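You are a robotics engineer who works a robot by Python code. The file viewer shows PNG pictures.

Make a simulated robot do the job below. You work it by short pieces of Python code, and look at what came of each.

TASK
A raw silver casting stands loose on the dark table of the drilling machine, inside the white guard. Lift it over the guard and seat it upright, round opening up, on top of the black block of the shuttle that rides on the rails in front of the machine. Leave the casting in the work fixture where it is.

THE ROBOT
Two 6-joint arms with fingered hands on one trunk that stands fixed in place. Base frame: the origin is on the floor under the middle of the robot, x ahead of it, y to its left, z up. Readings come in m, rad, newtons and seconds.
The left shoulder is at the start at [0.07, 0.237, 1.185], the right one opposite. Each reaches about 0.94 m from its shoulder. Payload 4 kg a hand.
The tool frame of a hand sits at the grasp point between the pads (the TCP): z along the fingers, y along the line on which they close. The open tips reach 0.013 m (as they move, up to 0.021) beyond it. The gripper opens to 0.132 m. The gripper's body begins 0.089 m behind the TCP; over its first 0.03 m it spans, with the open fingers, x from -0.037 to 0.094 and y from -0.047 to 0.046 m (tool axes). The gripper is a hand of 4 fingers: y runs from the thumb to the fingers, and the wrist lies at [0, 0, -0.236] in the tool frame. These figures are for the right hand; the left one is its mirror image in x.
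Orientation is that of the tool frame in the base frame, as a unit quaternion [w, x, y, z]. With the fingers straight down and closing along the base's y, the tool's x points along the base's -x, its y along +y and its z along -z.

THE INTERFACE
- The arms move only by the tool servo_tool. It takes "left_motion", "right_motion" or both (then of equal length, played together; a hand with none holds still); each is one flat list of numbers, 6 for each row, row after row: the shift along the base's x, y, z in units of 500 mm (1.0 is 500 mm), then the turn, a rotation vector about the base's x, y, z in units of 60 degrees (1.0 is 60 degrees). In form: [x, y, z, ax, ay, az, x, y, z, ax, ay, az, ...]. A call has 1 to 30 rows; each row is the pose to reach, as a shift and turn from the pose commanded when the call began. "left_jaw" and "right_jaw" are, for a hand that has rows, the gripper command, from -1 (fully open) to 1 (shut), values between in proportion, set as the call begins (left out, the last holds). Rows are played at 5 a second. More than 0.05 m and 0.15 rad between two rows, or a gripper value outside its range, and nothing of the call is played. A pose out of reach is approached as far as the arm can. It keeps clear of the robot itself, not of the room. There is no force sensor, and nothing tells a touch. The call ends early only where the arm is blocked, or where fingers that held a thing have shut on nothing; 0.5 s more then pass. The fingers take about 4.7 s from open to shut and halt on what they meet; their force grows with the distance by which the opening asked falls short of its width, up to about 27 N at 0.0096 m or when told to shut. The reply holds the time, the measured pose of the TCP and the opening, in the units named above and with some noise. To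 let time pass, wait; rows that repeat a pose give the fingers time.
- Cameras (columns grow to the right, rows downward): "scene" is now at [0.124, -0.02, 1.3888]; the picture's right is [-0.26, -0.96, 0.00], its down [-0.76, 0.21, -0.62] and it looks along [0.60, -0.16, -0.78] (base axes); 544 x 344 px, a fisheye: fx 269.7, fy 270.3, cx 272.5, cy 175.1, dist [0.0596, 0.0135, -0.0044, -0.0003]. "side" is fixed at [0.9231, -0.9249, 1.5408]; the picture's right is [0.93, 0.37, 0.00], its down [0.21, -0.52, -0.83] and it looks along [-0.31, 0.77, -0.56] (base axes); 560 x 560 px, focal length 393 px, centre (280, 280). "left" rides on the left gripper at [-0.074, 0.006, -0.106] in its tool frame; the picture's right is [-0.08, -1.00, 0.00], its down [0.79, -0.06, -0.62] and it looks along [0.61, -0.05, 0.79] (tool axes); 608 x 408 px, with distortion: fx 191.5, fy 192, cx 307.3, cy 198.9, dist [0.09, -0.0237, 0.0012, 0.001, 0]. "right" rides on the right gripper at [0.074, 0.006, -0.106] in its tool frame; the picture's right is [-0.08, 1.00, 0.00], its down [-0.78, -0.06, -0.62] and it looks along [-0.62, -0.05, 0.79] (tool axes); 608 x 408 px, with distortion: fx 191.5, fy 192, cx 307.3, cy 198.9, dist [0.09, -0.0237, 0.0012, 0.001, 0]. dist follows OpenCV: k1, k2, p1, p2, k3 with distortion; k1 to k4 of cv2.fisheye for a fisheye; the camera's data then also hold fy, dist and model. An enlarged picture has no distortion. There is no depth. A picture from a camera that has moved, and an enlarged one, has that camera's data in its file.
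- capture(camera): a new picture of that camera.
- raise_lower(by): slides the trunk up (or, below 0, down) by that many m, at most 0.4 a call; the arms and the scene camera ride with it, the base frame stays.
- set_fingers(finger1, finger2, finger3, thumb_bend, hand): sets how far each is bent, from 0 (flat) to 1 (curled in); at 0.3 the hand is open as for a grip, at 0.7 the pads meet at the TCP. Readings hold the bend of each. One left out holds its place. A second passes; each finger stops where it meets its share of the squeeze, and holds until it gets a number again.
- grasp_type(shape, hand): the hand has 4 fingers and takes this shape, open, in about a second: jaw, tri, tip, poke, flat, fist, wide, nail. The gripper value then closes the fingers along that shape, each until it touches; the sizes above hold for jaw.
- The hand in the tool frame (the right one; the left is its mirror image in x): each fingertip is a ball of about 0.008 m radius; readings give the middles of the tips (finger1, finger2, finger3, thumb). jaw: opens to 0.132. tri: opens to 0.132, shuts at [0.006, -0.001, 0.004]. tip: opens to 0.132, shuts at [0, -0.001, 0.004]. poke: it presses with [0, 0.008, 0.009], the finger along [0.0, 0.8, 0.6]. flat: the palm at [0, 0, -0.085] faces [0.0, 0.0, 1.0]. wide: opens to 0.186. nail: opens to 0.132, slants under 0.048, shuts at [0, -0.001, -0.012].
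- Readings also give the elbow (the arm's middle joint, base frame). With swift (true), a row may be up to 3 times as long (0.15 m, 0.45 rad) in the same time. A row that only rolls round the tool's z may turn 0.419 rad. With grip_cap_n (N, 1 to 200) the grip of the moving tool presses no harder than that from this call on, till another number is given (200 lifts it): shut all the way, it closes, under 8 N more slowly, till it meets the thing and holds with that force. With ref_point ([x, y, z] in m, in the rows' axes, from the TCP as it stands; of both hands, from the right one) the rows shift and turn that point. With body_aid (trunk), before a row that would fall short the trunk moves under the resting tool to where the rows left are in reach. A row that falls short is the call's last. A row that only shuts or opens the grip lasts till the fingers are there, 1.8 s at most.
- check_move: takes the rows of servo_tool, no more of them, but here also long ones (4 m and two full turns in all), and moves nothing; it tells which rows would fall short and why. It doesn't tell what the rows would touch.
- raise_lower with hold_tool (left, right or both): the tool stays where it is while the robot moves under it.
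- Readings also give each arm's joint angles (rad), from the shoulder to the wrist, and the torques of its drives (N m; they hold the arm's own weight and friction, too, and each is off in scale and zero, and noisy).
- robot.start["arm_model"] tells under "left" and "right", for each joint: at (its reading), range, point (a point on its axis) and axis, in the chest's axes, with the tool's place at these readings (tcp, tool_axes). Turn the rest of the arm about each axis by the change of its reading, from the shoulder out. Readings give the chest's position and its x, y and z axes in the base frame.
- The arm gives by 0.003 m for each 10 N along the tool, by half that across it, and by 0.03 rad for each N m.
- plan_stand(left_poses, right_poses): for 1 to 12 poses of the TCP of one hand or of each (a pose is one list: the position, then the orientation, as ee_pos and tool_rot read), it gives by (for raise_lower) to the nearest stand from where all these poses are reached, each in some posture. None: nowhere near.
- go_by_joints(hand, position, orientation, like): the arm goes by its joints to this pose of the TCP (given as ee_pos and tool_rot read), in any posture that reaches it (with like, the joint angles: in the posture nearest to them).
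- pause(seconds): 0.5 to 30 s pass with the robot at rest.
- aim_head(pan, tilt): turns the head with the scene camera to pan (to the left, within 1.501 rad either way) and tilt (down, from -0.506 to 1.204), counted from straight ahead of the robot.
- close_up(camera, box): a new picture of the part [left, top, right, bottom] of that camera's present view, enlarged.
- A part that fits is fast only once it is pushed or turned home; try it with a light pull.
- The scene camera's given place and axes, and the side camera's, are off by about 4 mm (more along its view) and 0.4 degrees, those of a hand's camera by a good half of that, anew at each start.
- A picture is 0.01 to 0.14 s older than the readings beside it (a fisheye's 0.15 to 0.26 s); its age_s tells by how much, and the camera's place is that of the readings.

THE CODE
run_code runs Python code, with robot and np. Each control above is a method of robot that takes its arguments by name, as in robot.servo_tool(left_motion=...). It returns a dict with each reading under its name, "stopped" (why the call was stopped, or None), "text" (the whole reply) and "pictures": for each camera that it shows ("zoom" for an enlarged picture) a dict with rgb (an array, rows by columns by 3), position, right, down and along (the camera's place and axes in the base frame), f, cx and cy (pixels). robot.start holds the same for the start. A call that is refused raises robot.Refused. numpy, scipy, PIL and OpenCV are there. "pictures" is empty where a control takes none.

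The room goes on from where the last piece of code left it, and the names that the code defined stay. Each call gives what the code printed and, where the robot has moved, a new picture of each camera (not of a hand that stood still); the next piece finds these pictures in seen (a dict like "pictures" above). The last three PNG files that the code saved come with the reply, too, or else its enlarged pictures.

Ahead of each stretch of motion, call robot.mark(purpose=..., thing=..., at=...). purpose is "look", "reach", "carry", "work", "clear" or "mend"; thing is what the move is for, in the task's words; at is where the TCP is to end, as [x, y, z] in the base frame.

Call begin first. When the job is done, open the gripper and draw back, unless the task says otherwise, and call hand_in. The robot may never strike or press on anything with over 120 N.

Request:
begin()

```text
The code runs in /workdir/runs/start0.
t: 0.0
left_ee_pos: [0.4357, 0.3689, 1.1313]
left_tool_rot: [0.0, 0.0, 1.0, 0.0]
left_width: 0.132
left_shape: jaw
left_bend: [0.3, 0.3, 0.3, 0.3]
left_fingertips: [[-0.0223, 0.0735, 0.005], [0.0005, 0.0733, 0.0045], [0.023, 0.0735, 0.005], [0.0001, -0.0763, 0.0041]]
left_joint angles: [-0.052, 2.56, 0.0, 2.004, -0.641, 1.161, -1.316]
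left_joint torques: [8.86, 10.38, 0.25, -6.32, 0.02, 0.21, 0.05]
left_elbow: [0.1189, 0.4326, 1.4838]
right_ee_pos: [0.4045, -0.4672, 1.1434]
right_tool_rot: [0.0, 0.0, 1.0, 0.0]
right_width: 0.132
right_shape: jaw
right_bend: [0.3, 0.3, 0.3, 0.3]
right_fingertips: [[0.023, 0.0737, 0.0054], [-0.0001, 0.0742, 0.0049], [-0.0221, 0.0737, 0.005], [0.0003, -0.075, 0.0038]]
right_joint angles: [0.166, 2.11, 0.0, 1.927, -1.011, 1.548, 1.874]
right_joint torques: [8.98, 14.52, 0.11, -4.49, -0.01, -0.03, -0.06]
right_elbow: [0.0719, -0.546, 1.3715]
trunk travel left (down, up): [-0.667, 0.273]
chest position: [0.0004, 0.0004, 1.1852]
chest axes: [[1.0, 0.0001, -0.0002], [-0.0001, 1.0, 0.0], [0.0002, 0.0, 1.0]]
head pan, tilt: [-0.265, 0.899]
at 0 s; pictures: scene, right, left, side
```

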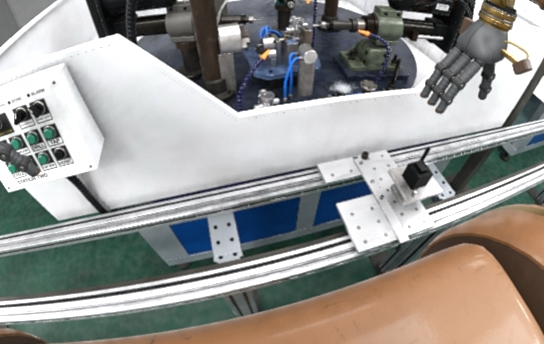

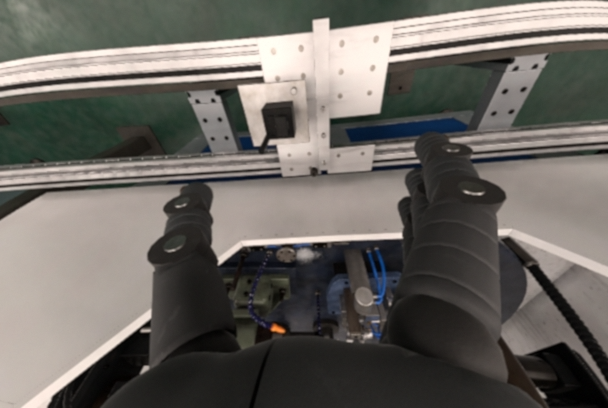

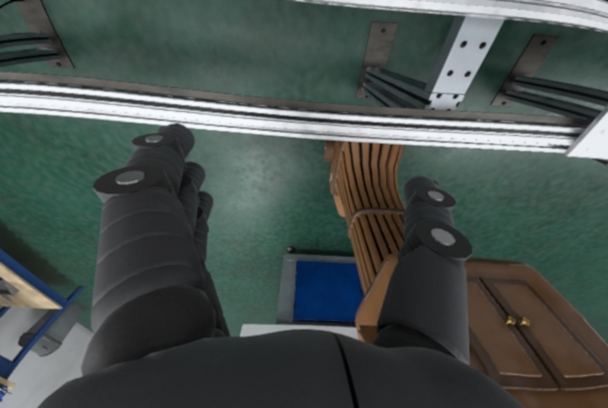

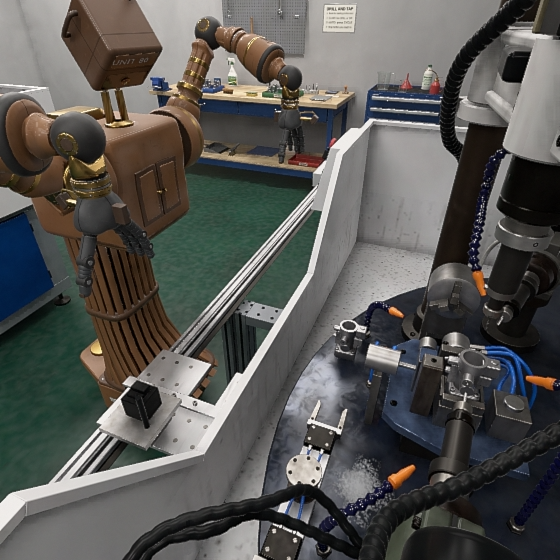

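```python
from PIL import Image
import cv2
print(robot.start.keys())
for k,p in robot.start['pictures'].items():
    print(k,{a:(b if a!='rgb' else b.shape) for a,b in p.items()})
print(robot.start['arm_model'])
z1=robot.close_up(camera='side',box=[305,295,398,388])
z2=robot.close_up(camera='side',box=[95,360,188,453])
z3=robot.close_up(camera='scene',box=[225,60,315,120])
for z in (z1,z2,z3):
    print(z['text']); print({a:(b if a!='rgb' else b.shape) for a,b in z['pictures']['zoom'].items()})
```

```text
dict_keys(['stopped', 'text', 't', 'left_ee_pos', 'left_tool_rot', 'left_width', 'left_shape', 'left_bend', 'left_fingertips', 'left_joint angles', 'left_joint torques', 'left_elbow', 'right_ee_pos', 'right_tool_rot', 'right_width', 'right_shape', 'right_bend', 'right_fingertips', 'right_joint angles', 'right_joint torques', 'right_elbow', 'trunk travel left (down, up)', 'chest position', 'chest axes', 'head pan, tilt', 'pictures', 'arm_model'])
scene {'position': array([ 0.124 , -0.02  ,  1.3888]), 'right': array([-2.624e-01, -9.650e-01,  1.000e-04]), 'down': array([-0.7558,  0.2055, -0.6217]), 'along': array([ 0.5999, -0.1632, -0.7833]), 'f': 269.7, 'cx': 272.5, 'cy': 175.1, 'fy': 270.3, 'dist': array([ 0.0596,  0.0135, -0.0044, -0.0003]), 'model': 'fisheye', 'age_s': 0.215, 'rgb': (344, 544, 3)}
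right {'position': array([ 0.3292, -0.4616,  1.2485]), 'right': array([ 0.0771,  0.997 , -0.0015]), 'down': array([ 0.7848, -0.0598,  0.6169]), 'along': array([ 0.615 , -0.0487, -0.787 ]), 'f': 191.5, 'cx': 307.3, 'cy': 198.9, 'fy': 192.0, 'dist': array([ 0.09  , -0.0237,  0.0012,  0.001 ,  0.    ]), 'model': 'radial', 'age_s': 0.038, 'rgb': (408, 608, 3)}
left {'position': array([0.5086, 0.3767, 1.2371]), 'right': array([ 7.680e-02, -9.971e-01, -3.000e-04]), 'down': array([-0.7853, -0.0608,  0.6161]), 'along': array([-0.6143, -0.0471, -0.7876]), 'f': 191.5, 'cx': 307.3, 'cy': 198.9, 'fy': 192.0, 'dist': array([ 0.09  , -0.0237,  0.0012,  0.001 ,  0.    ]), 'model': 'radial', 'age_s': 0.039, 'rgb': (408, 608, 3)}
side {'position': array([ 0.9231, -0.9249,  1.5408]), 'right': array([0.9272, 0.3746, 0.    ]), 'down': array([ 0.2104, -0.5207, -0.8274]), 'along': array([-0.31  ,  0.7672, -0.5616]), 'f': 392.6, 'cx': 280.0, 'cy': 280.0, 'age_s': 0.041, 'rgb': (560, 560, 3)}
{'left': {'at': [-0.05306, 2.56005, 0.0, 2.00451, -0.64054, 1.16012, -1.31668], 'range': [[-1.15192, 2.96706], [-0.40143, 2.56563], [0.0, 0.0], [0.03491, 2.51327], [-2.86234, 2.86234], [-2.00713, 2.00713], [-3.00197, 3.00197]], 'point': [[0.0697, 0.1638, 0.0003], [0.0697, 0.2367, 0.0003], [0.0744, 0.2958, 0.09], [0.1167, 0.4336, 0.2977], [0.2281, 0.424, 0.2771], [0.4343, 0.3704, 0.1845], [0.4344, 0.3703, 0.1295]], 'axis': [[0.0, -1.0, 0.0], [0.9986, 0.0, -0.0527], [0.0, 0.0, 0.0], [-0.029, 0.8356, -0.5486], [-0.8877, 0.2308, 0.3985], [0.2515, 0.9679, -0.0006], [-0.0007, 0.0008, 1.0]], 'slides': [False, False, False, False, False, False, False], 'tcp': [0.4345, 0.3702, -0.0518], 'tool_axes': [[-1.0, 0.0, -0.0007], [0.0, 1.0, -0.0008], [0.0007, -0.0008, -1.0]]}, 'right': {'at': [0.16528, 2.10958, 0.0, 1.92684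, -1.01037, 1.54793, 1.87483], 'range': [[-1.15192, 2.96706], [-0.40143, 2.56563], [0.0, 0.0], [0.03491, 2.51327], [-2.86234, 2.86234], [-2.00713, 2.00713], [-3.00197, 3.00197]], 'point': [[0.0697, -0.1637, 0.0003], [0.0697, -0.2367, 0.0003], [0.0606, -0.329, 0.0547], [0.0702, -0.5443, 0.1868], [0.1828, -0.5368, 0.201], [0.4044, -0.4673, 0.196], [0.4044, -0.4673, 0.141]], 'axis': [[0.0, -1.0, 0.0], [-0.9863, 0.0, -0.1649], [0.0, 0.0, 0.0], [-0.1415, 0.5131, 0.8466], [0.9539, 0.2992, -0.0219], [-0.2993, 0.9542, -0.0004], [0.001, -0.0001, -1.0]], 'slides': [False, False, False, False, False, False, False], 'tcp': [0.4046, -0.4673, -0.0404], 'tool_axes': [[-1.0, 0.0001, -0.001], [0.0001, 1.0, -0.0001], [0.001, -0.0001, -1.0]]}}
6.02 times; it has an f, cx and cy of its own
{'position': array([ 0.9231, -0.9249,  1.5408]), 'right': array([0.9272, 0.3746, 0.    ]), 'down': array([ 0.2104, -0.5207, -0.8274]), 'along': array([-0.31  ,  0.7672, -0.5616]), 'f': 2364.2, 'cx': -150.5, 'cy': -90.3, 'age_s': 0.041, 'rgb': (560, 560, 3)}
6.02 times; it has an f, cx and cy of its own
{'position': array([ 0.9231, -0.9249,  1.5408]), 'right': array([0.9272, 0.3746, 0.    ]), 'down': array([ 0.2104, -0.5207, -0.8274]), 'along': array([-0.31  ,  0.7672, -0.5616]), 'f': 2364.2, 'cx': 1114.0, 'cy': -481.7, 'age_s': 0.041, 'rgb': (560, 560, 3)}
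5.69 times; it has an f, cx and cy of its own
{'position': array([ 0.124 , -0.02  ,  1.3888]), 'right': array([-2.624e-01, -9.650e-01,  1.000e-04]), 'down': array([-0.7558,  0.2055, -0.6217]), 'along': array([ 0.5999, -0.1632, -0.7833]), 'f': 1535.0, 'cx': 287.1, 'cy': 777.1, 'age_s': 0.215, 'rgb': (544, 544, 3)}
at 0 s; pictures: 002_zoom.png, 003_zoom.png, 004_zoom.png
```

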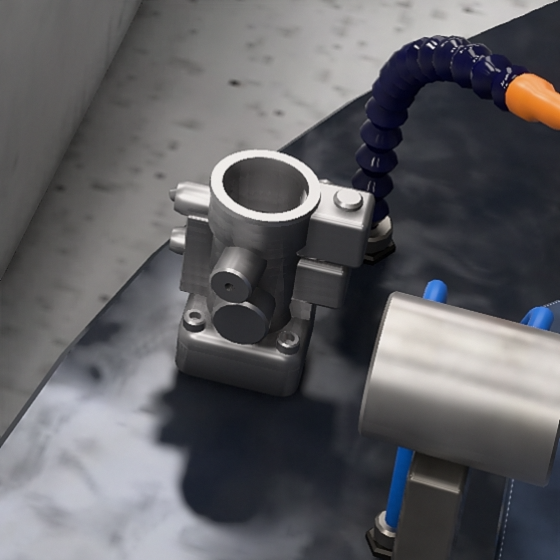

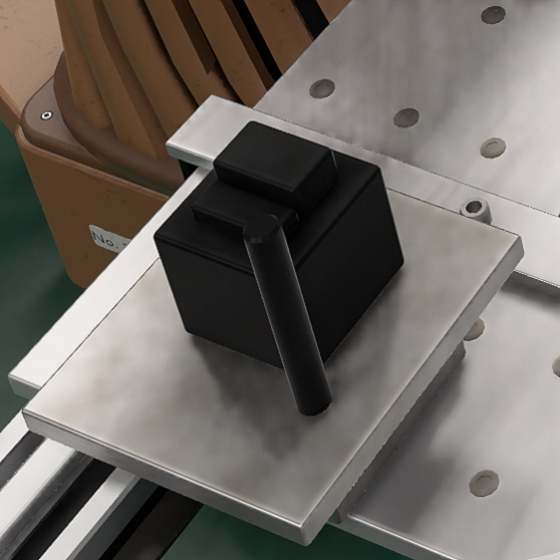

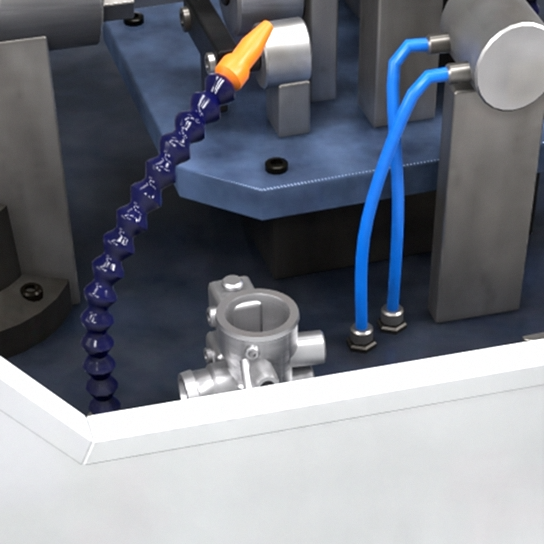

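```python
Z={}
Z['side_c']=z1['pictures']['zoom'];Z['side_b']=z2['pictures']['zoom'];Z['scene_c']=z3['pictures']['zoom']
def cu(name,cam,box):
    z=robot.close_up(camera=cam,box=box)['pictures']['zoom']; Z[name]=z
    print(name,{a:(b if a!='rgb' else b.shape) for a,b in z.items()})
    return z
def save(name,p,gamma=1.0,scale=1.0):
    im=p['rgb'] if isinstance(p,dict) else p
    im=(255*(im/255.)**gamma).astype(np.uint8)
    if scale!=1: im=cv2.resize(im,None,fx=scale,fy=scale,interpolation=cv2.INTER_CUBIC)
    Image.fromarray(im).save(name+'.png')
cu('scene_b','scene',[385,140,450,205])
cu('right_b','right',[245,90,313,158])
save('a',Z['scene_b'],0.5,1.5);save('b',Z['right_b'],0.5,1.5);save('c',Z['side_b'],0.5,1.5)
```

```text
scene_b {'position': array([ 0.124 , -0.02  ,  1.3888]), 'right': array([-2.624e-01, -9.650e-01,  1.000e-04]), 'down': array([-0.7558,  0.2055, -0.6217]), 'along': array([ 0.5999, -0.1632, -0.7833]), 'f': 1742.8, 'cx': -763.5, 'cy': 291.2, 'age_s': 0.215, 'rgb': (544, 544, 3)}
right_b {'position': array([ 0.3292, -0.4616,  1.2485]), 'right': array([ 0.0771,  0.997 , -0.0015]), 'down': array([ 0.7848, -0.0598,  0.6169]), 'along': array([ 0.615 , -0.0487, -0.787 ]), 'f': 1193.8, 'cx': 478.4, 'cy': 661.2, 'age_s': 0.038, 'rgb': (410, 608, 3)}
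at 0 s; pictures: a.png, b.png, c.png
```

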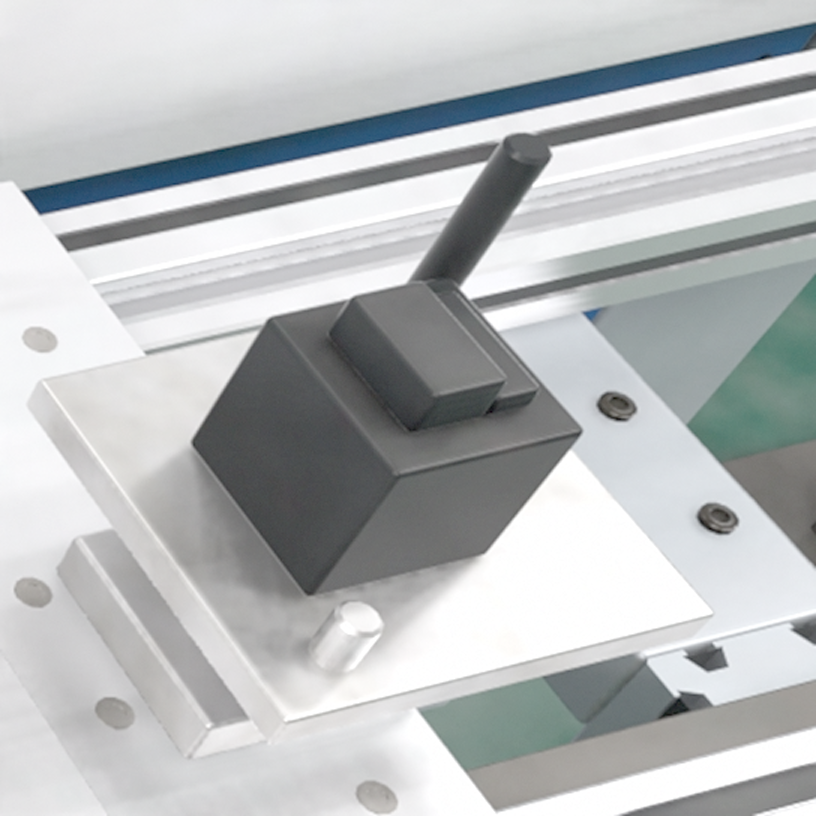

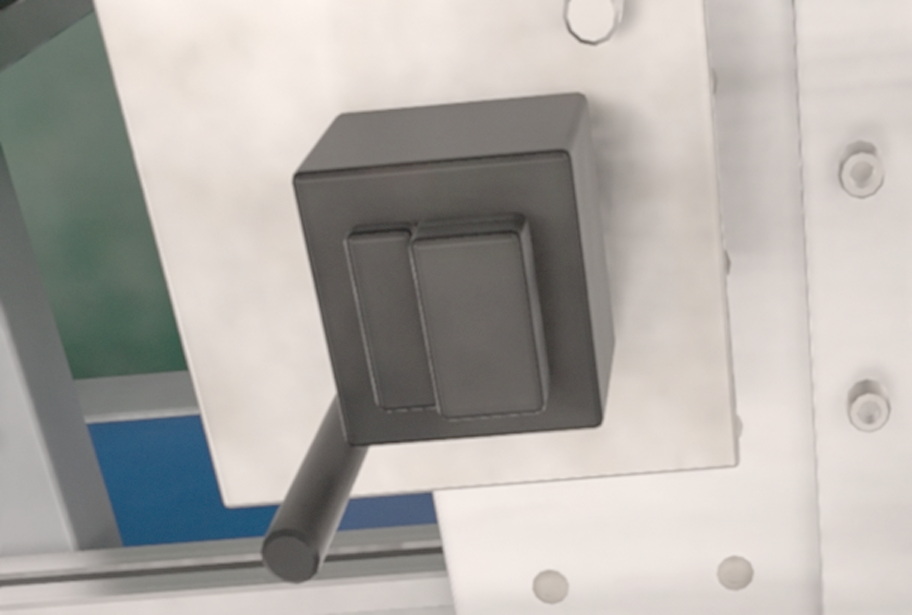

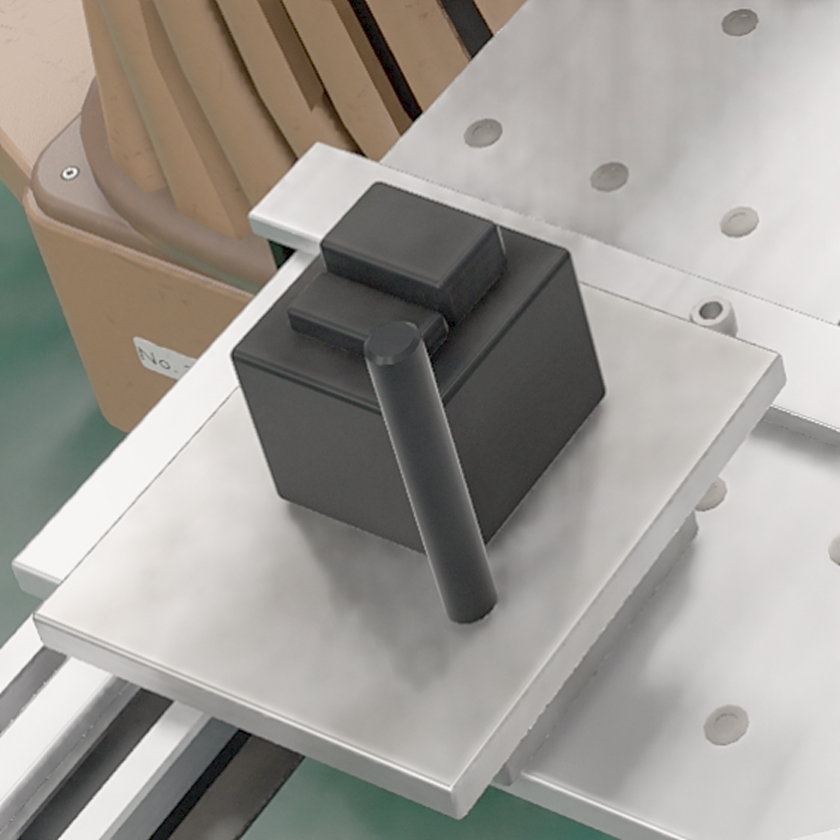

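```python
def ray(p,uv):
    u,v=uv
    m=p.get('model')
    if m is None:
        x=(u-p['cx'])/p['f']; y=(v-p['cy'])/p.get('fy',p['f'])
    else:
        K=np.array([[p['f'],0,p['cx']],[0,p['fy'],p['cy']],[0,0,1.]])
        pts=np.array([[[u,v]]],float)
        if m=='fisheye': x,y=cv2.fisheye.undistortPoints(pts,K,np.array(p['dist'],float))[0,0]
        else: x,y=cv2.undistortPoints(pts,K,np.array(p['dist'],float))[0,0]
    d=np.array(p['along'])+x*np.array(p['right'])+y*np.array(p['down'])
    return np.array(p['position'],float),d/np.linalg.norm(d)
def proj(p,X):
    X=np.atleast_2d(np.array(X,float))-p['position']
    c=np.stack([X@p['right'],X@p['down'],X@p['along']],1)
    m=p.get('model')
    K=np.array([[p['f'],0,p['cx']],[0,p.get('fy',p['f']),p['cy']],[0,0,1.]])
    if m is None:
        return (c/c[:,2:])@K.T[:,:2]
    if m=='fisheye': return cv2.fisheye.projectPoints(c[None],np.zeros(3),np.zeros(3),K,np.array(p['dist'],float))[0].reshape(-1,2)
    return cv2.projectPoints(c,np.zeros(3),np.zeros(3),K,np.array(p['dist'],float))[0].reshape(-1,2)
def tri(*obs):
    A=np.zeros((3,3));b=np.zeros(3);R=[]
    for p,uv in obs:
        o,d=ray(p,uv);M=np.eye(3)-np.outer(d,d);A+=M;b+=M@o;R.append((o,M))
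    X=np.linalg.solve(A,b)
    return X.round(4),[round(float(np.linalg.norm(M@(X-o)))*1000,1) for o,M in R]
def onz(p,uv,z):
    o,d=ray(p,uv);return (o+d*(z-o[2])/d[2]).round(4)
S=lambda u,v:(Z['scene_b'],(u/1.5,v/1.5));R_=lambda u,v:(Z['right_b'],(u/1.5,v/1.5));D=lambda u,v:(Z['side_b'],(u/1.5,v/1.5))
obsB={'A':[S(272,319),R_(601,426),D(569,250)],'B':[S(395,475),R_(570,151)],'C':[S(581,431),R_(294,177),D(232,353)],'D':[S(452,281),R_(349,445)],
's++':[S(352,297),R_(545,411),D(497,224)],'s-+':[S(432,397),R_(520,233),D(377,182)],'s--':[S(505,380),R_(412,240),D(320,242)],'s+-':[S(424,283),R_(441,418),D(441,287)],
'l--':[S(537,389),R_(346,236),D(289,311)],
'pin':[S(526,150),R_(290,555),D(392,343)],
'Abot':[S(192,443),R_(614,348),D(606,394)],'Cbot':[S(486,553),R_(341,114),D(280,497)],
'plate++':[S(43,381),R_(736,465),D(780,354)],'plate--':[S(713,614),D(35,616)]}
for k,o in obsB.items(): print(k,*tri(*o))
print('rim',*tri((Z['side_c'],(265,185)),(Z['scene_c'],(258,314))))
print('screw',*tri((Z['side_c'],(348,197)),(Z['scene_c'],(233,281))))
P0=robot.start['pictures']
save('a',P0['side'],0.8,2);save('b',P0['scene'],0.8,2.5);save('c',P0['right'],0.7,2)
```

```text
A [ 0.4647 -0.4966  0.8725] [3.9, 3.2, 2.0]
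B [ 0.4119 -0.4988  0.8678] [2.3, 2.3]
C [ 0.4109 -0.5506  0.8722] [3.4, 3.1, 1.8]
D [ 0.4664 -0.5547  0.8671] [3.4, 3.4]
s++ [ 0.4552 -0.5062  0.8882] [3.5, 2.9, 1.7]
s-+ [ 0.4209 -0.5061  0.8878] [3.0, 2.8, 1.5]
s-- [ 0.4206 -0.5265  0.8884] [3.1, 2.9, 1.9]
s+- [ 0.4548 -0.527   0.8885] [3.9, 3.2, 2.2]
l-- [ 0.4209 -0.5407  0.8802] [3.3, 3.0, 2.0]
pin [ 0.4718 -0.5575  0.9119] [3.4, 3.1, 1.7]
Abot [ 0.4651 -0.4966  0.82  ] [4.2, 3.6, 1.8]
Cbot [ 0.4104 -0.5508  0.82  ] [3.7, 3.1, 1.7]
plate++ [ 0.4968 -0.4696  0.8185] [4.2, 3.3, 2.3]
plate-- [ 0.3761 -0.5965  0.8173] [2.1, 2.1]
rim [ 0.8032 -0.1858  0.9069] [4.0, 4.0]
screw [ 0.8361 -0.1804  0.9068] [4.0, 4.0]
at 0 s; pictures: a.png, b.png, c.png
```

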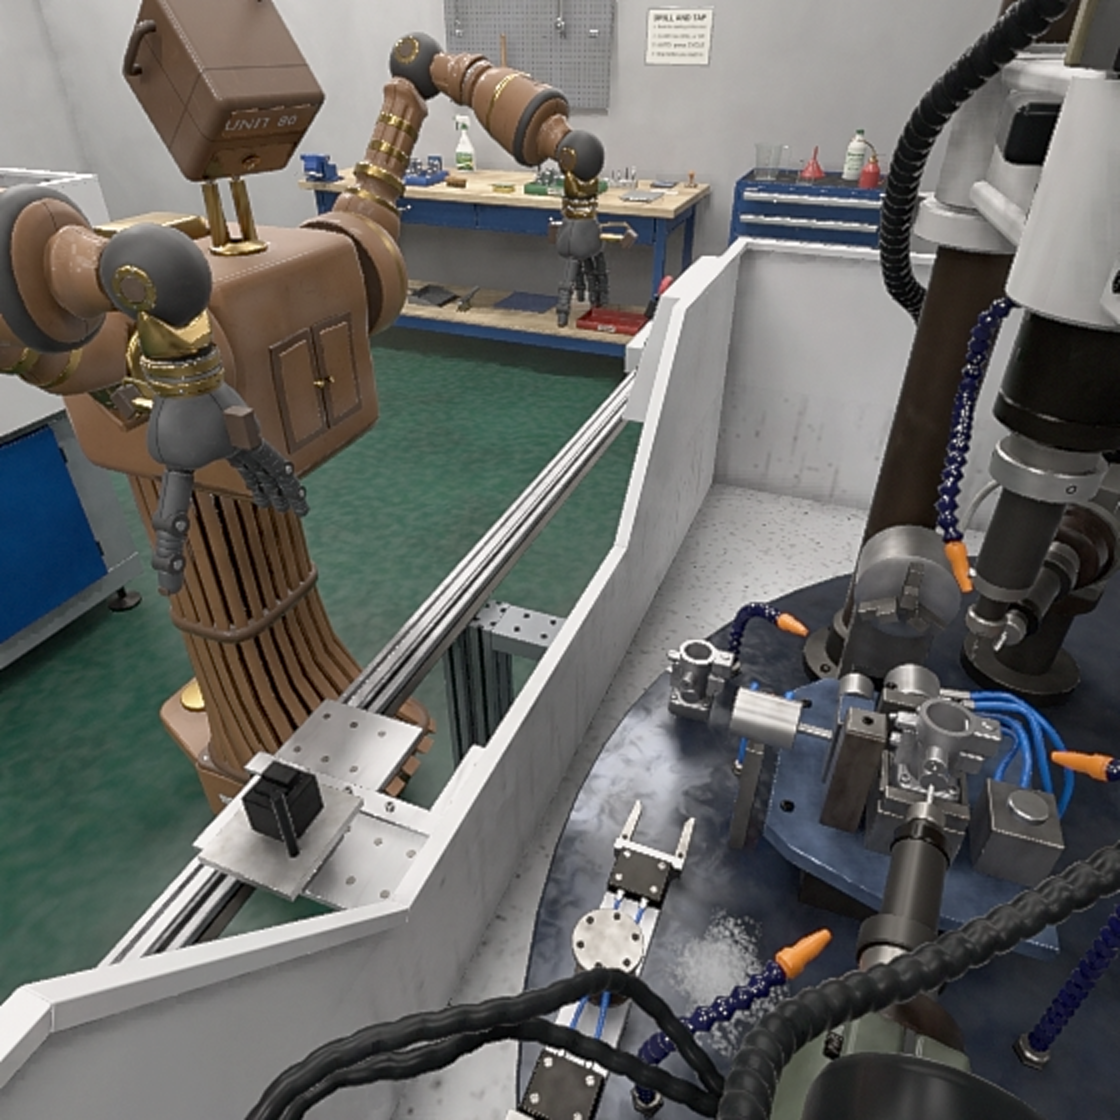

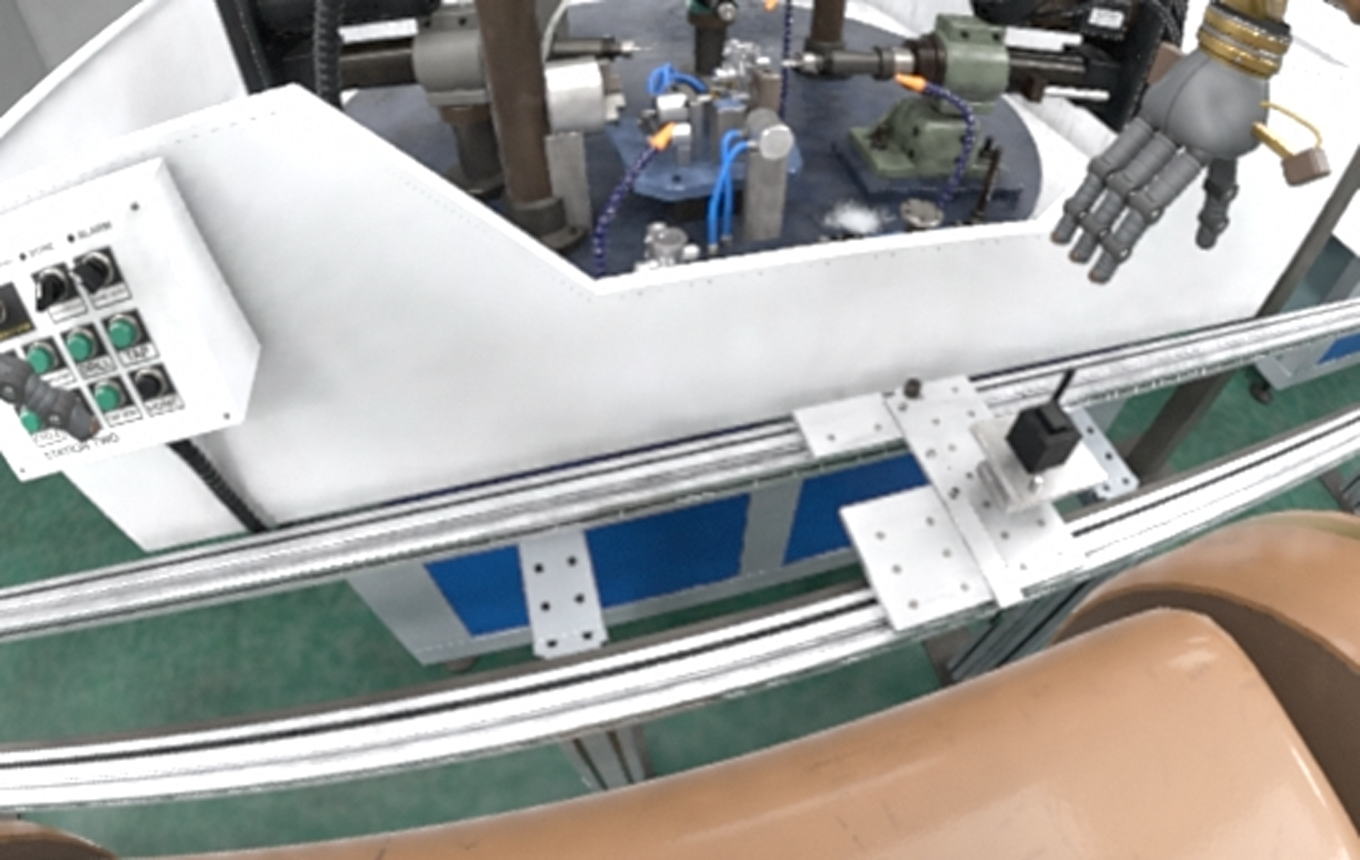

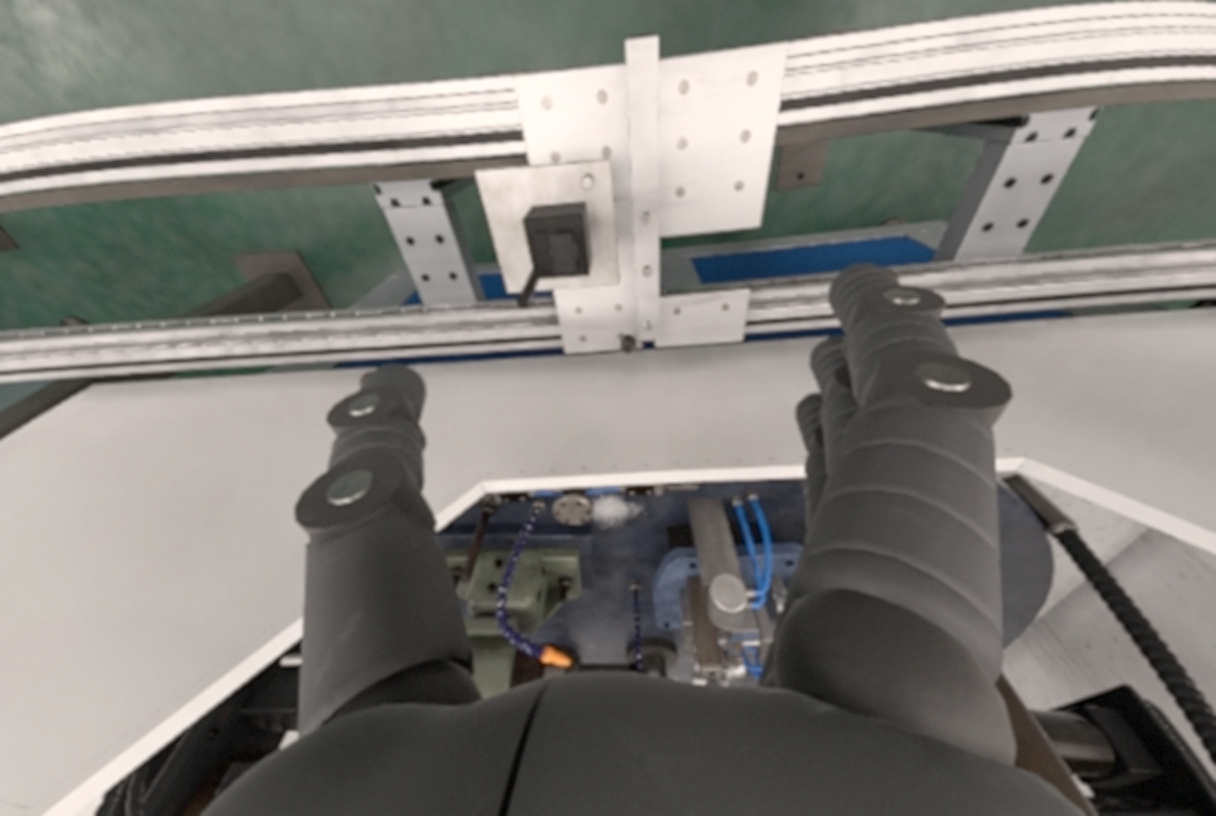

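```python
cu('side_c2','side',[325,312,375,362]);cu('side_f','side',[425,330,518,423]);cu('scene_c2','scene',[248,82,286,112])
save('a',Z['side_c2'],0.65,1.5);save('b',Z['side_f'],0.7,1.5);save('c',Z['scene_c2'],1,1.5)
```

```text
side_c2 {'position': array([ 0.9231, -0.9249,  1.5408]), 'right': array([0.9272, 0.3746, 0.    ]), 'down': array([ 0.2104, -0.5207, -0.8274]), 'along': array([-0.31  ,  0.7672, -0.5616]), 'f': 4397.5, 'cx': -504.0, 'cy': -358.4, 'age_s': 0.041, 'rgb': (560, 560, 3)}
side_f {'position': array([ 0.9231, -0.9249,  1.5408]), 'right': array([0.9272, 0.3746, 0.    ]), 'down': array([ 0.2104, -0.5207, -0.8274]), 'along': array([-0.31  ,  0.7672, -0.5616]), 'f': 2364.2, 'cx': -873.1, 'cy': -301.1, 'age_s': 0.041, 'rgb': (560, 560, 3)}
scene_c2 {'position': array([ 0.124 , -0.02  ,  1.3888]), 'right': array([-2.624e-01, -9.650e-01,  1.000e-04]), 'down': array([-0.7558,  0.2055, -0.6217]), 'along': array([ 0.5999, -0.1632, -0.7833]), 'f': 2029.4, 'cx': 314.7, 'cy': 874.3, 'age_s': 0.215, 'rgb': (544, 544, 3)}
at 0 s; pictures: a.png, b.png, c.png
```

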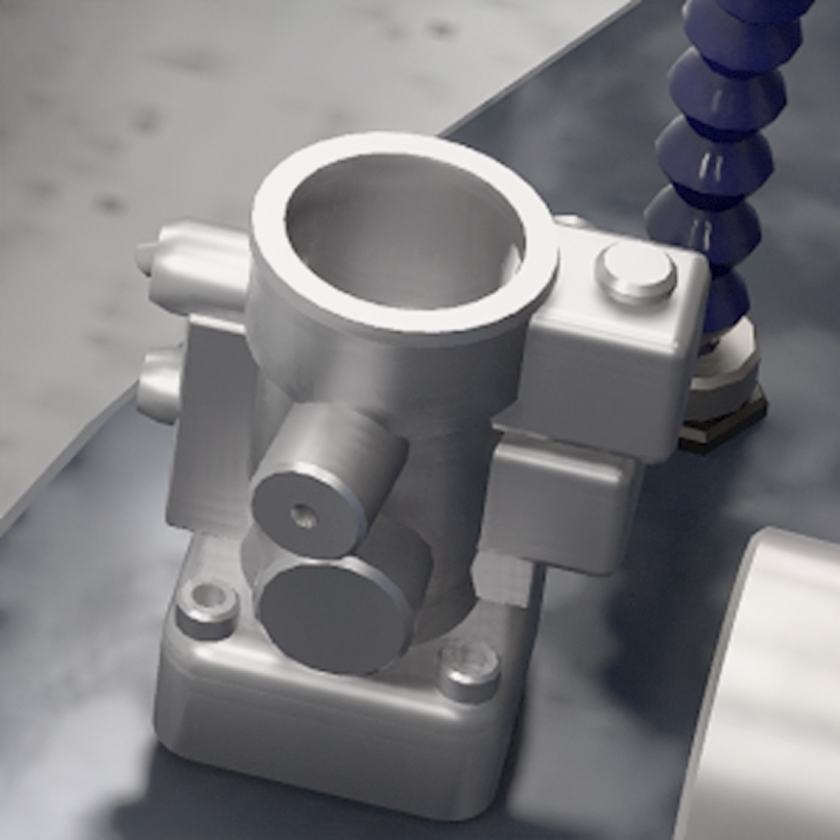

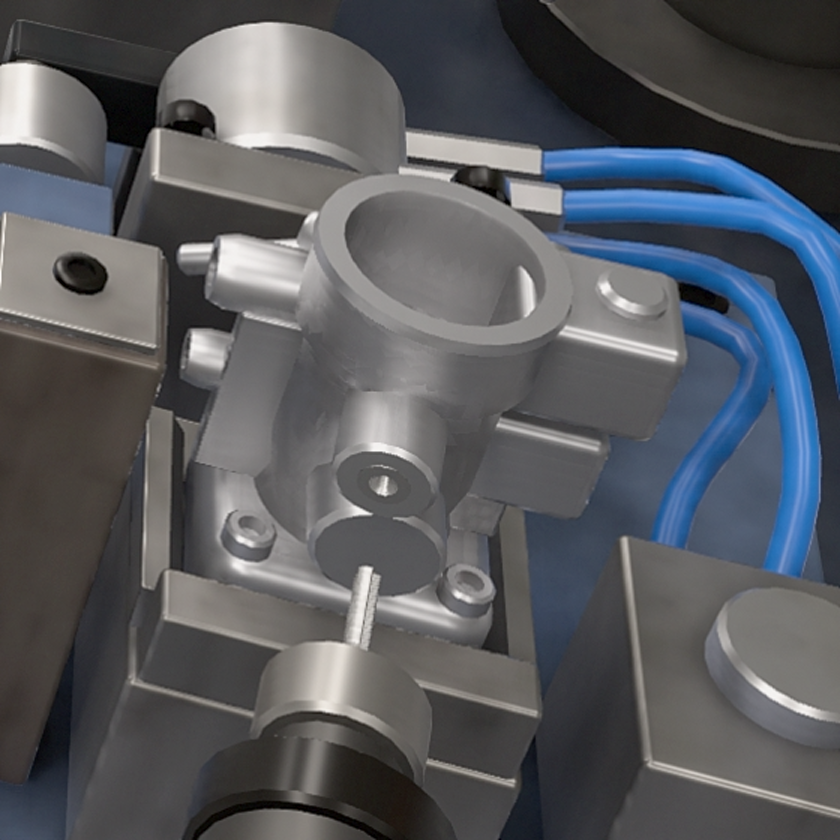

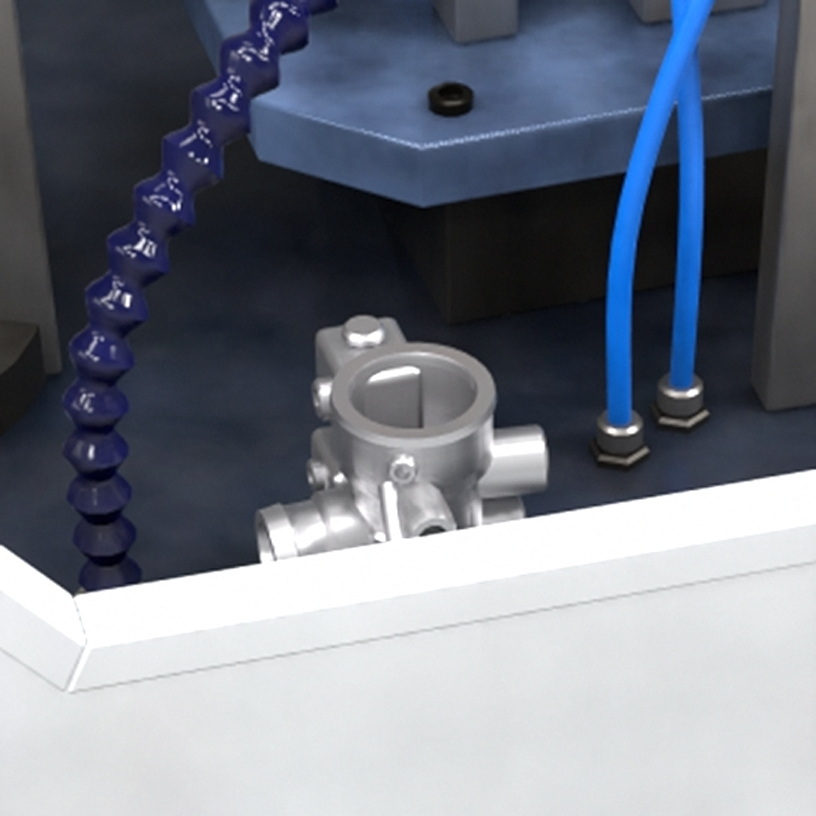

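```python
cu('side_w','side',[280,240,480,440]);cu('scene_w','scene',[190,0,340,130]);cu('side_g','side',[160,400,260,500])
save('a',Z['side_w'],0.65,2);save('b',Z['scene_w'],0.9,2);save('c',Z['side_g'],1,1.5)
```

```text
side_w {'position': array([ 0.9231, -0.9249,  1.5408]), 'right': array([0.9272, 0.3746, 0.    ]), 'down': array([ 0.2104, -0.5207, -0.8274]), 'along': array([-0.31  ,  0.7672, -0.5616]), 'f': 1099.4, 'cx': 0.0, 'cy': 112.0, 'age_s': 0.041, 'rgb': (560, 560, 3)}
scene_w {'position': array([ 0.124 , -0.02  ,  1.3888]), 'right': array([-2.624e-01, -9.650e-01,  1.000e-04]), 'down': array([-0.7558,  0.2055, -0.6217]), 'along': array([ 0.5999, -0.1632, -0.7833]), 'f': 845.0, 'cx': 300.4, 'cy': 661.1, 'age_s': 0.215, 'rgb': (544, 544, 3)}
side_g {'position': array([ 0.9231, -0.9249,  1.5408]), 'right': array([0.9272, 0.3746, 0.    ]), 'down': array([ 0.2104, -0.5207, -0.8274]), 'along': array([-0.31  ,  0.7672, -0.5616]), 'f': 2198.7, 'cx': 672.0, 'cy': -672.0, 'age_s': 0.041, 'rgb': (560, 560, 3)}
at 0 s; pictures: a.png, b.png, c.png
```

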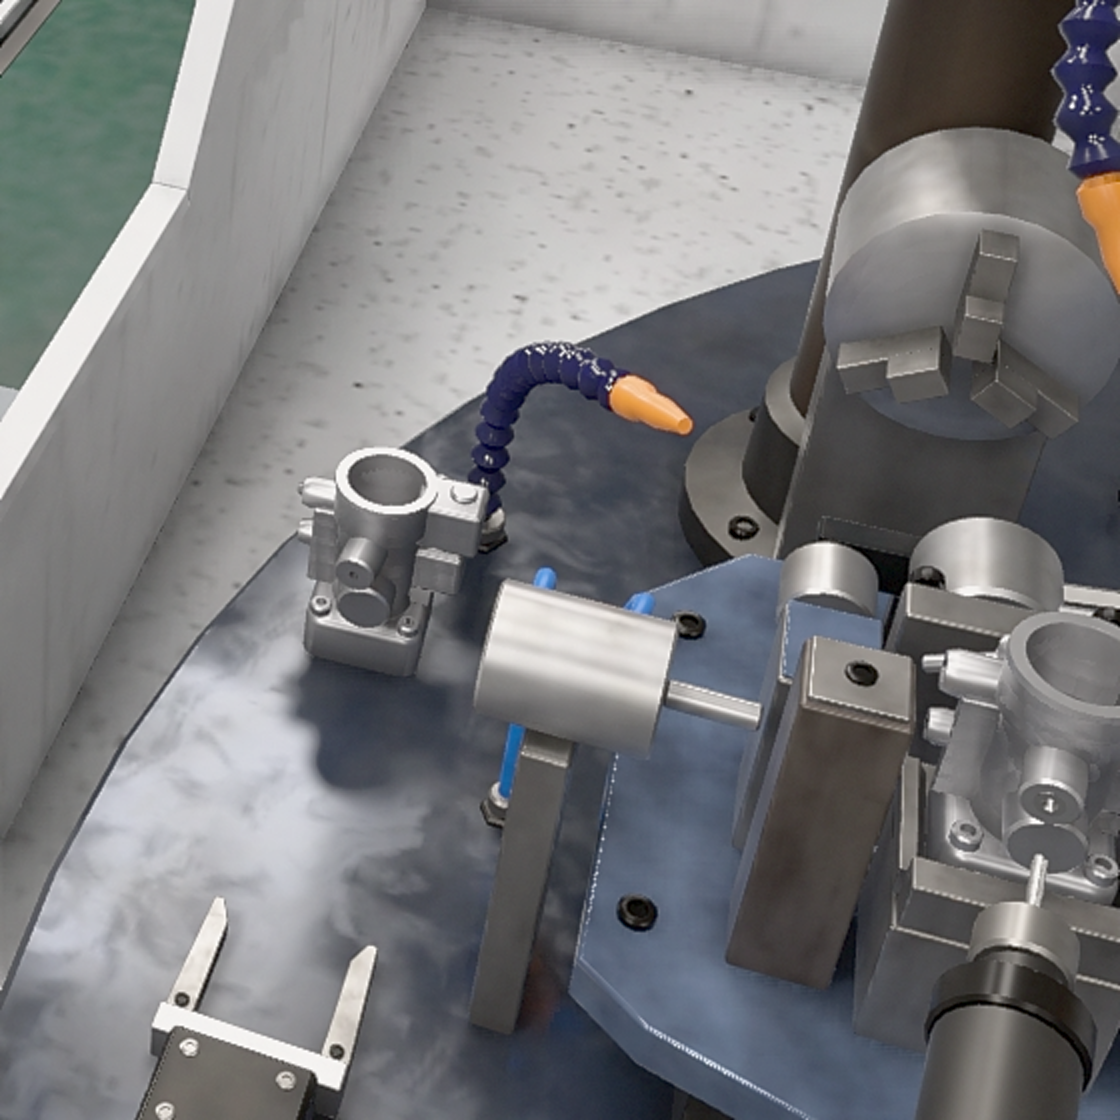

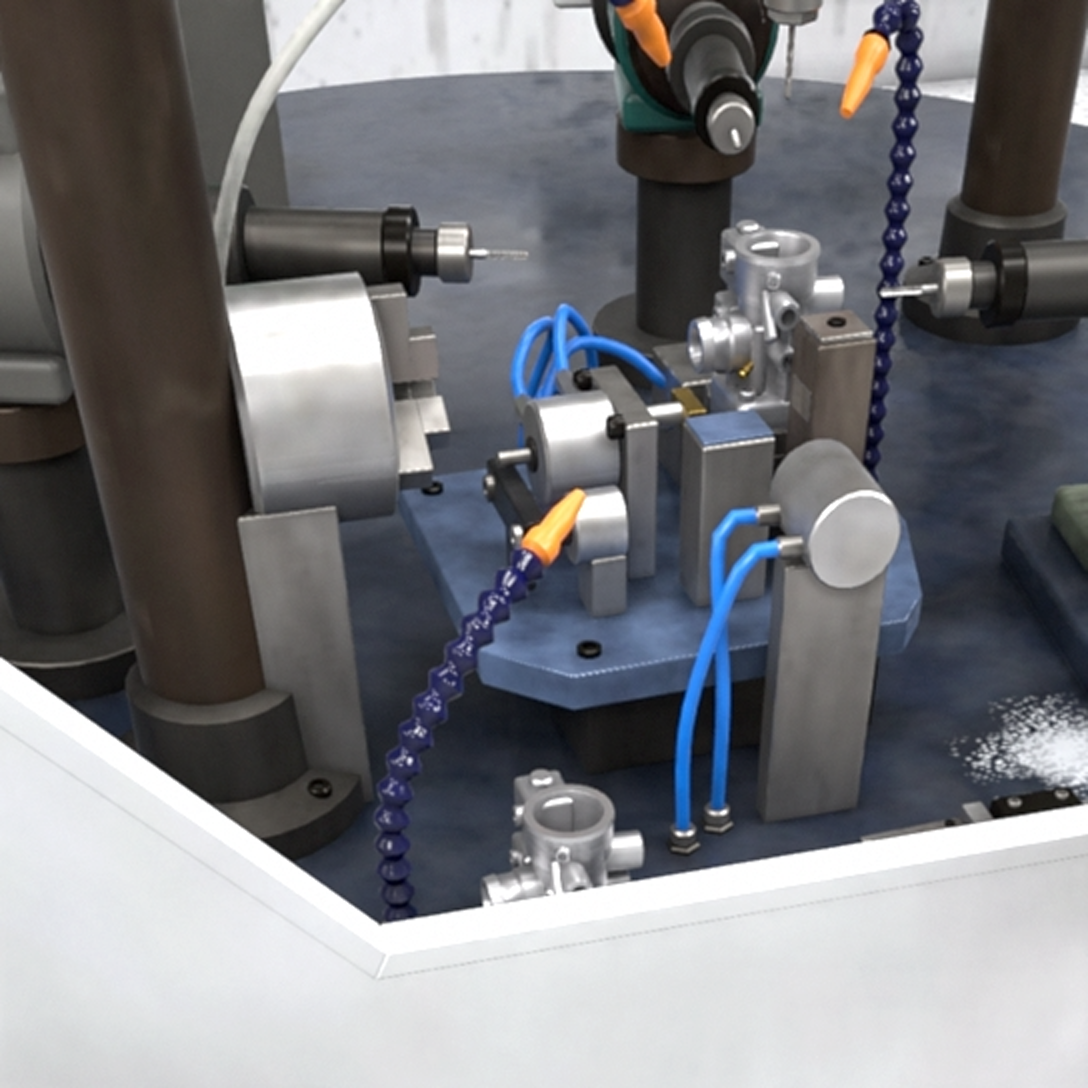

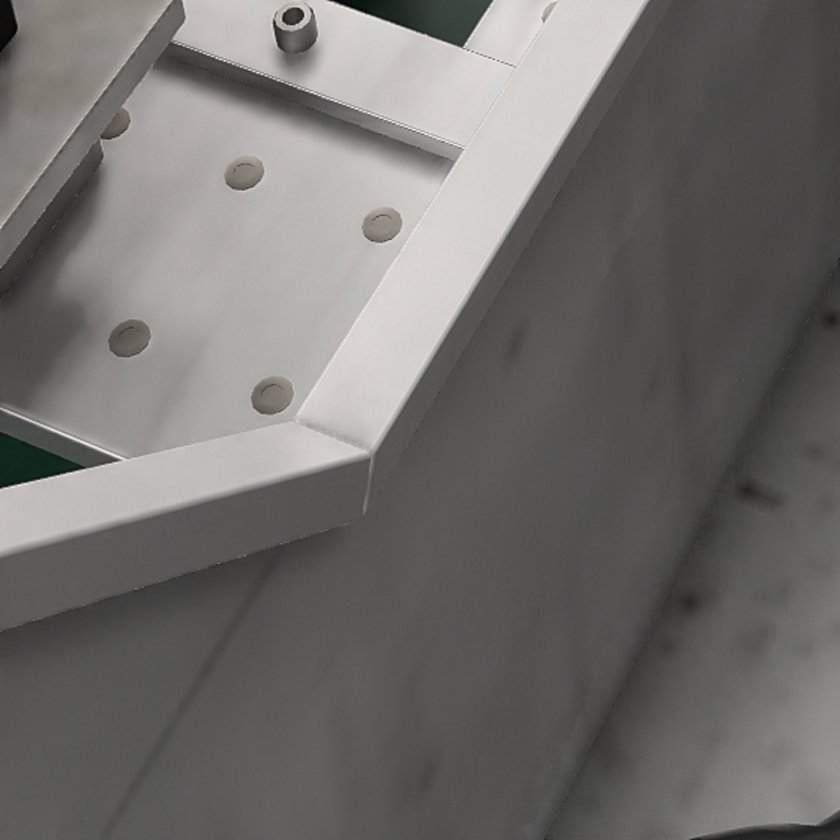

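```python
SW=lambda u,v:(Z['scene_w'],(u/2,v/2));DW=lambda u,v:(Z['side_w'],(u/2,v/2))
SC=lambda u,v:(Z['scene_c2'],(u/1.5,v/1.5));DC=lambda u,v:(Z['side_c2'],(u/1.5,v/1.5))
obsM={'guardL_out':[SC(87,645),DW(153,182)],'guardL_in':[SC(77,594),DW(187,190)],
'nozzle':[SW(579,494),DW(686,427)],'nozzlebase':[SW(537,551),DW(617,392)],
'bolt':[SC(451,93),DW(690,621)],'bolt2':[SW(319,787),DW(742,526)],'postbolt':[SW(837,321),DW(861,671)],
'rimfix':[SW(779,246),(Z['side_f'],(443/1.5,260/1.5))],'rim':[SC(413,390),DC(405,232)],'screw':[SC(363,328),DC(637,265)],
'cylface':[SW(852,540),DW(490,645)],'tube':[SC(619,422),DW(503,793)],
'guardR':[(P0['scene'],(1040/2.5,224/2.5)),(Z['side_g'],(297/1.5,420/1.5))],
'guardLtop':[(P0['scene'],(294/2.5,87/2.5)),(P0['side'],(672/2,298/2))]}
for k,o in obsM.items(): print(k,*tri(*o))
zr=0.907
for nm,uv in {'rimL':(251,215),'rimR':(559,250),'rimT':(400,131),'rimB':(410,334)}.items(): print(nm,onz(*DC(*uv),zr))
for z in (0.81,0.82,0.83):
    print(z,[onz(*DC(*uv),z) for uv in [(180,762),(450,820),(156,725),(497,790)]], onz(*DW(490,540),z), onz(*DW(513,1033),z),onz(*SW(858,808),z))
```

```text
guardL_out [ 0.6569 -0.0754  0.9603] [3.2, 3.2]
guardL_in [ 0.6744 -0.0765  0.9606] [3.3, 3.3]
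nozzle [ 0.9202 -0.2231  1.001 ] [3.8, 3.8]
nozzlebase [ 0.8919 -0.1954  0.9899] [3.1, 3.1]
bolt [ 0.9374 -0.2316  0.9123] [4.5, 4.5]
bolt2 [ 0.9536 -0.0807  0.8424] [4.5, 4.5]
postbolt [ 0.9864 -0.3748  1.0387] [4.5, 4.5]
rimfix [ 1.0475 -0.3637  1.0535] [4.8, 4.8]
rim [ 0.8038 -0.1859  0.9072] [3.6, 3.6]
screw [ 0.8364 -0.18    0.9065] [3.9, 3.9]
cylface [ 0.8727 -0.3478  0.984 ] [3.0, 3.0]
tube [ 0.8811 -0.2698  0.8287] [3.7, 3.7]
guardR [ 0.6609 -0.6338  0.9621] [1.7, 1.7]
guardLtop [0.6554 0.1402 1.2272] [7.6, 7.6]
rimL [ 0.7835 -0.1858  0.907 ]
rimR [ 0.8271 -0.1766  0.907 ]
rimT [ 0.7992 -0.1589  0.907 ]
rimB [ 0.8113 -0.2026  0.907 ]
0.81 [array([ 0.785, -0.201,  0.81 ]), array([ 0.8261, -0.1975,  0.81  ]), array([ 0.7794, -0.1948,  0.81  ]), array([ 0.8312, -0.1886,  0.81  ])] [ 0.8446 -0.0917  0.81  ] [ 0.9094 -0.3654  0.81  ] [ 0.8935 -0.383   0.81  ]
0.82 [array([ 0.7868, -0.2109,  0.82  ]), array([ 0.8274, -0.2074,  0.82  ]), array([ 0.7814, -0.2048,  0.82  ]), array([ 0.8325, -0.1987,  0.82  ])] [ 0.8456 -0.1031  0.82  ] [ 0.9096 -0.3731  0.82  ] [ 0.8803 -0.3767  0.82  ]
0.83 [array([ 0.7887, -0.2208,  0.83  ]), array([ 0.8287, -0.2174,  0.83  ]), array([ 0.7834, -0.2147,  0.83  ]), array([ 0.8338, -0.2088,  0.83  ])] [ 0.8467 -0.1145  0.83  ] [ 0.9098 -0.3807  0.83  ] [ 0.867  -0.3704  0.83  ]
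at 0 s; pictures: none, as the robot has not moved
```

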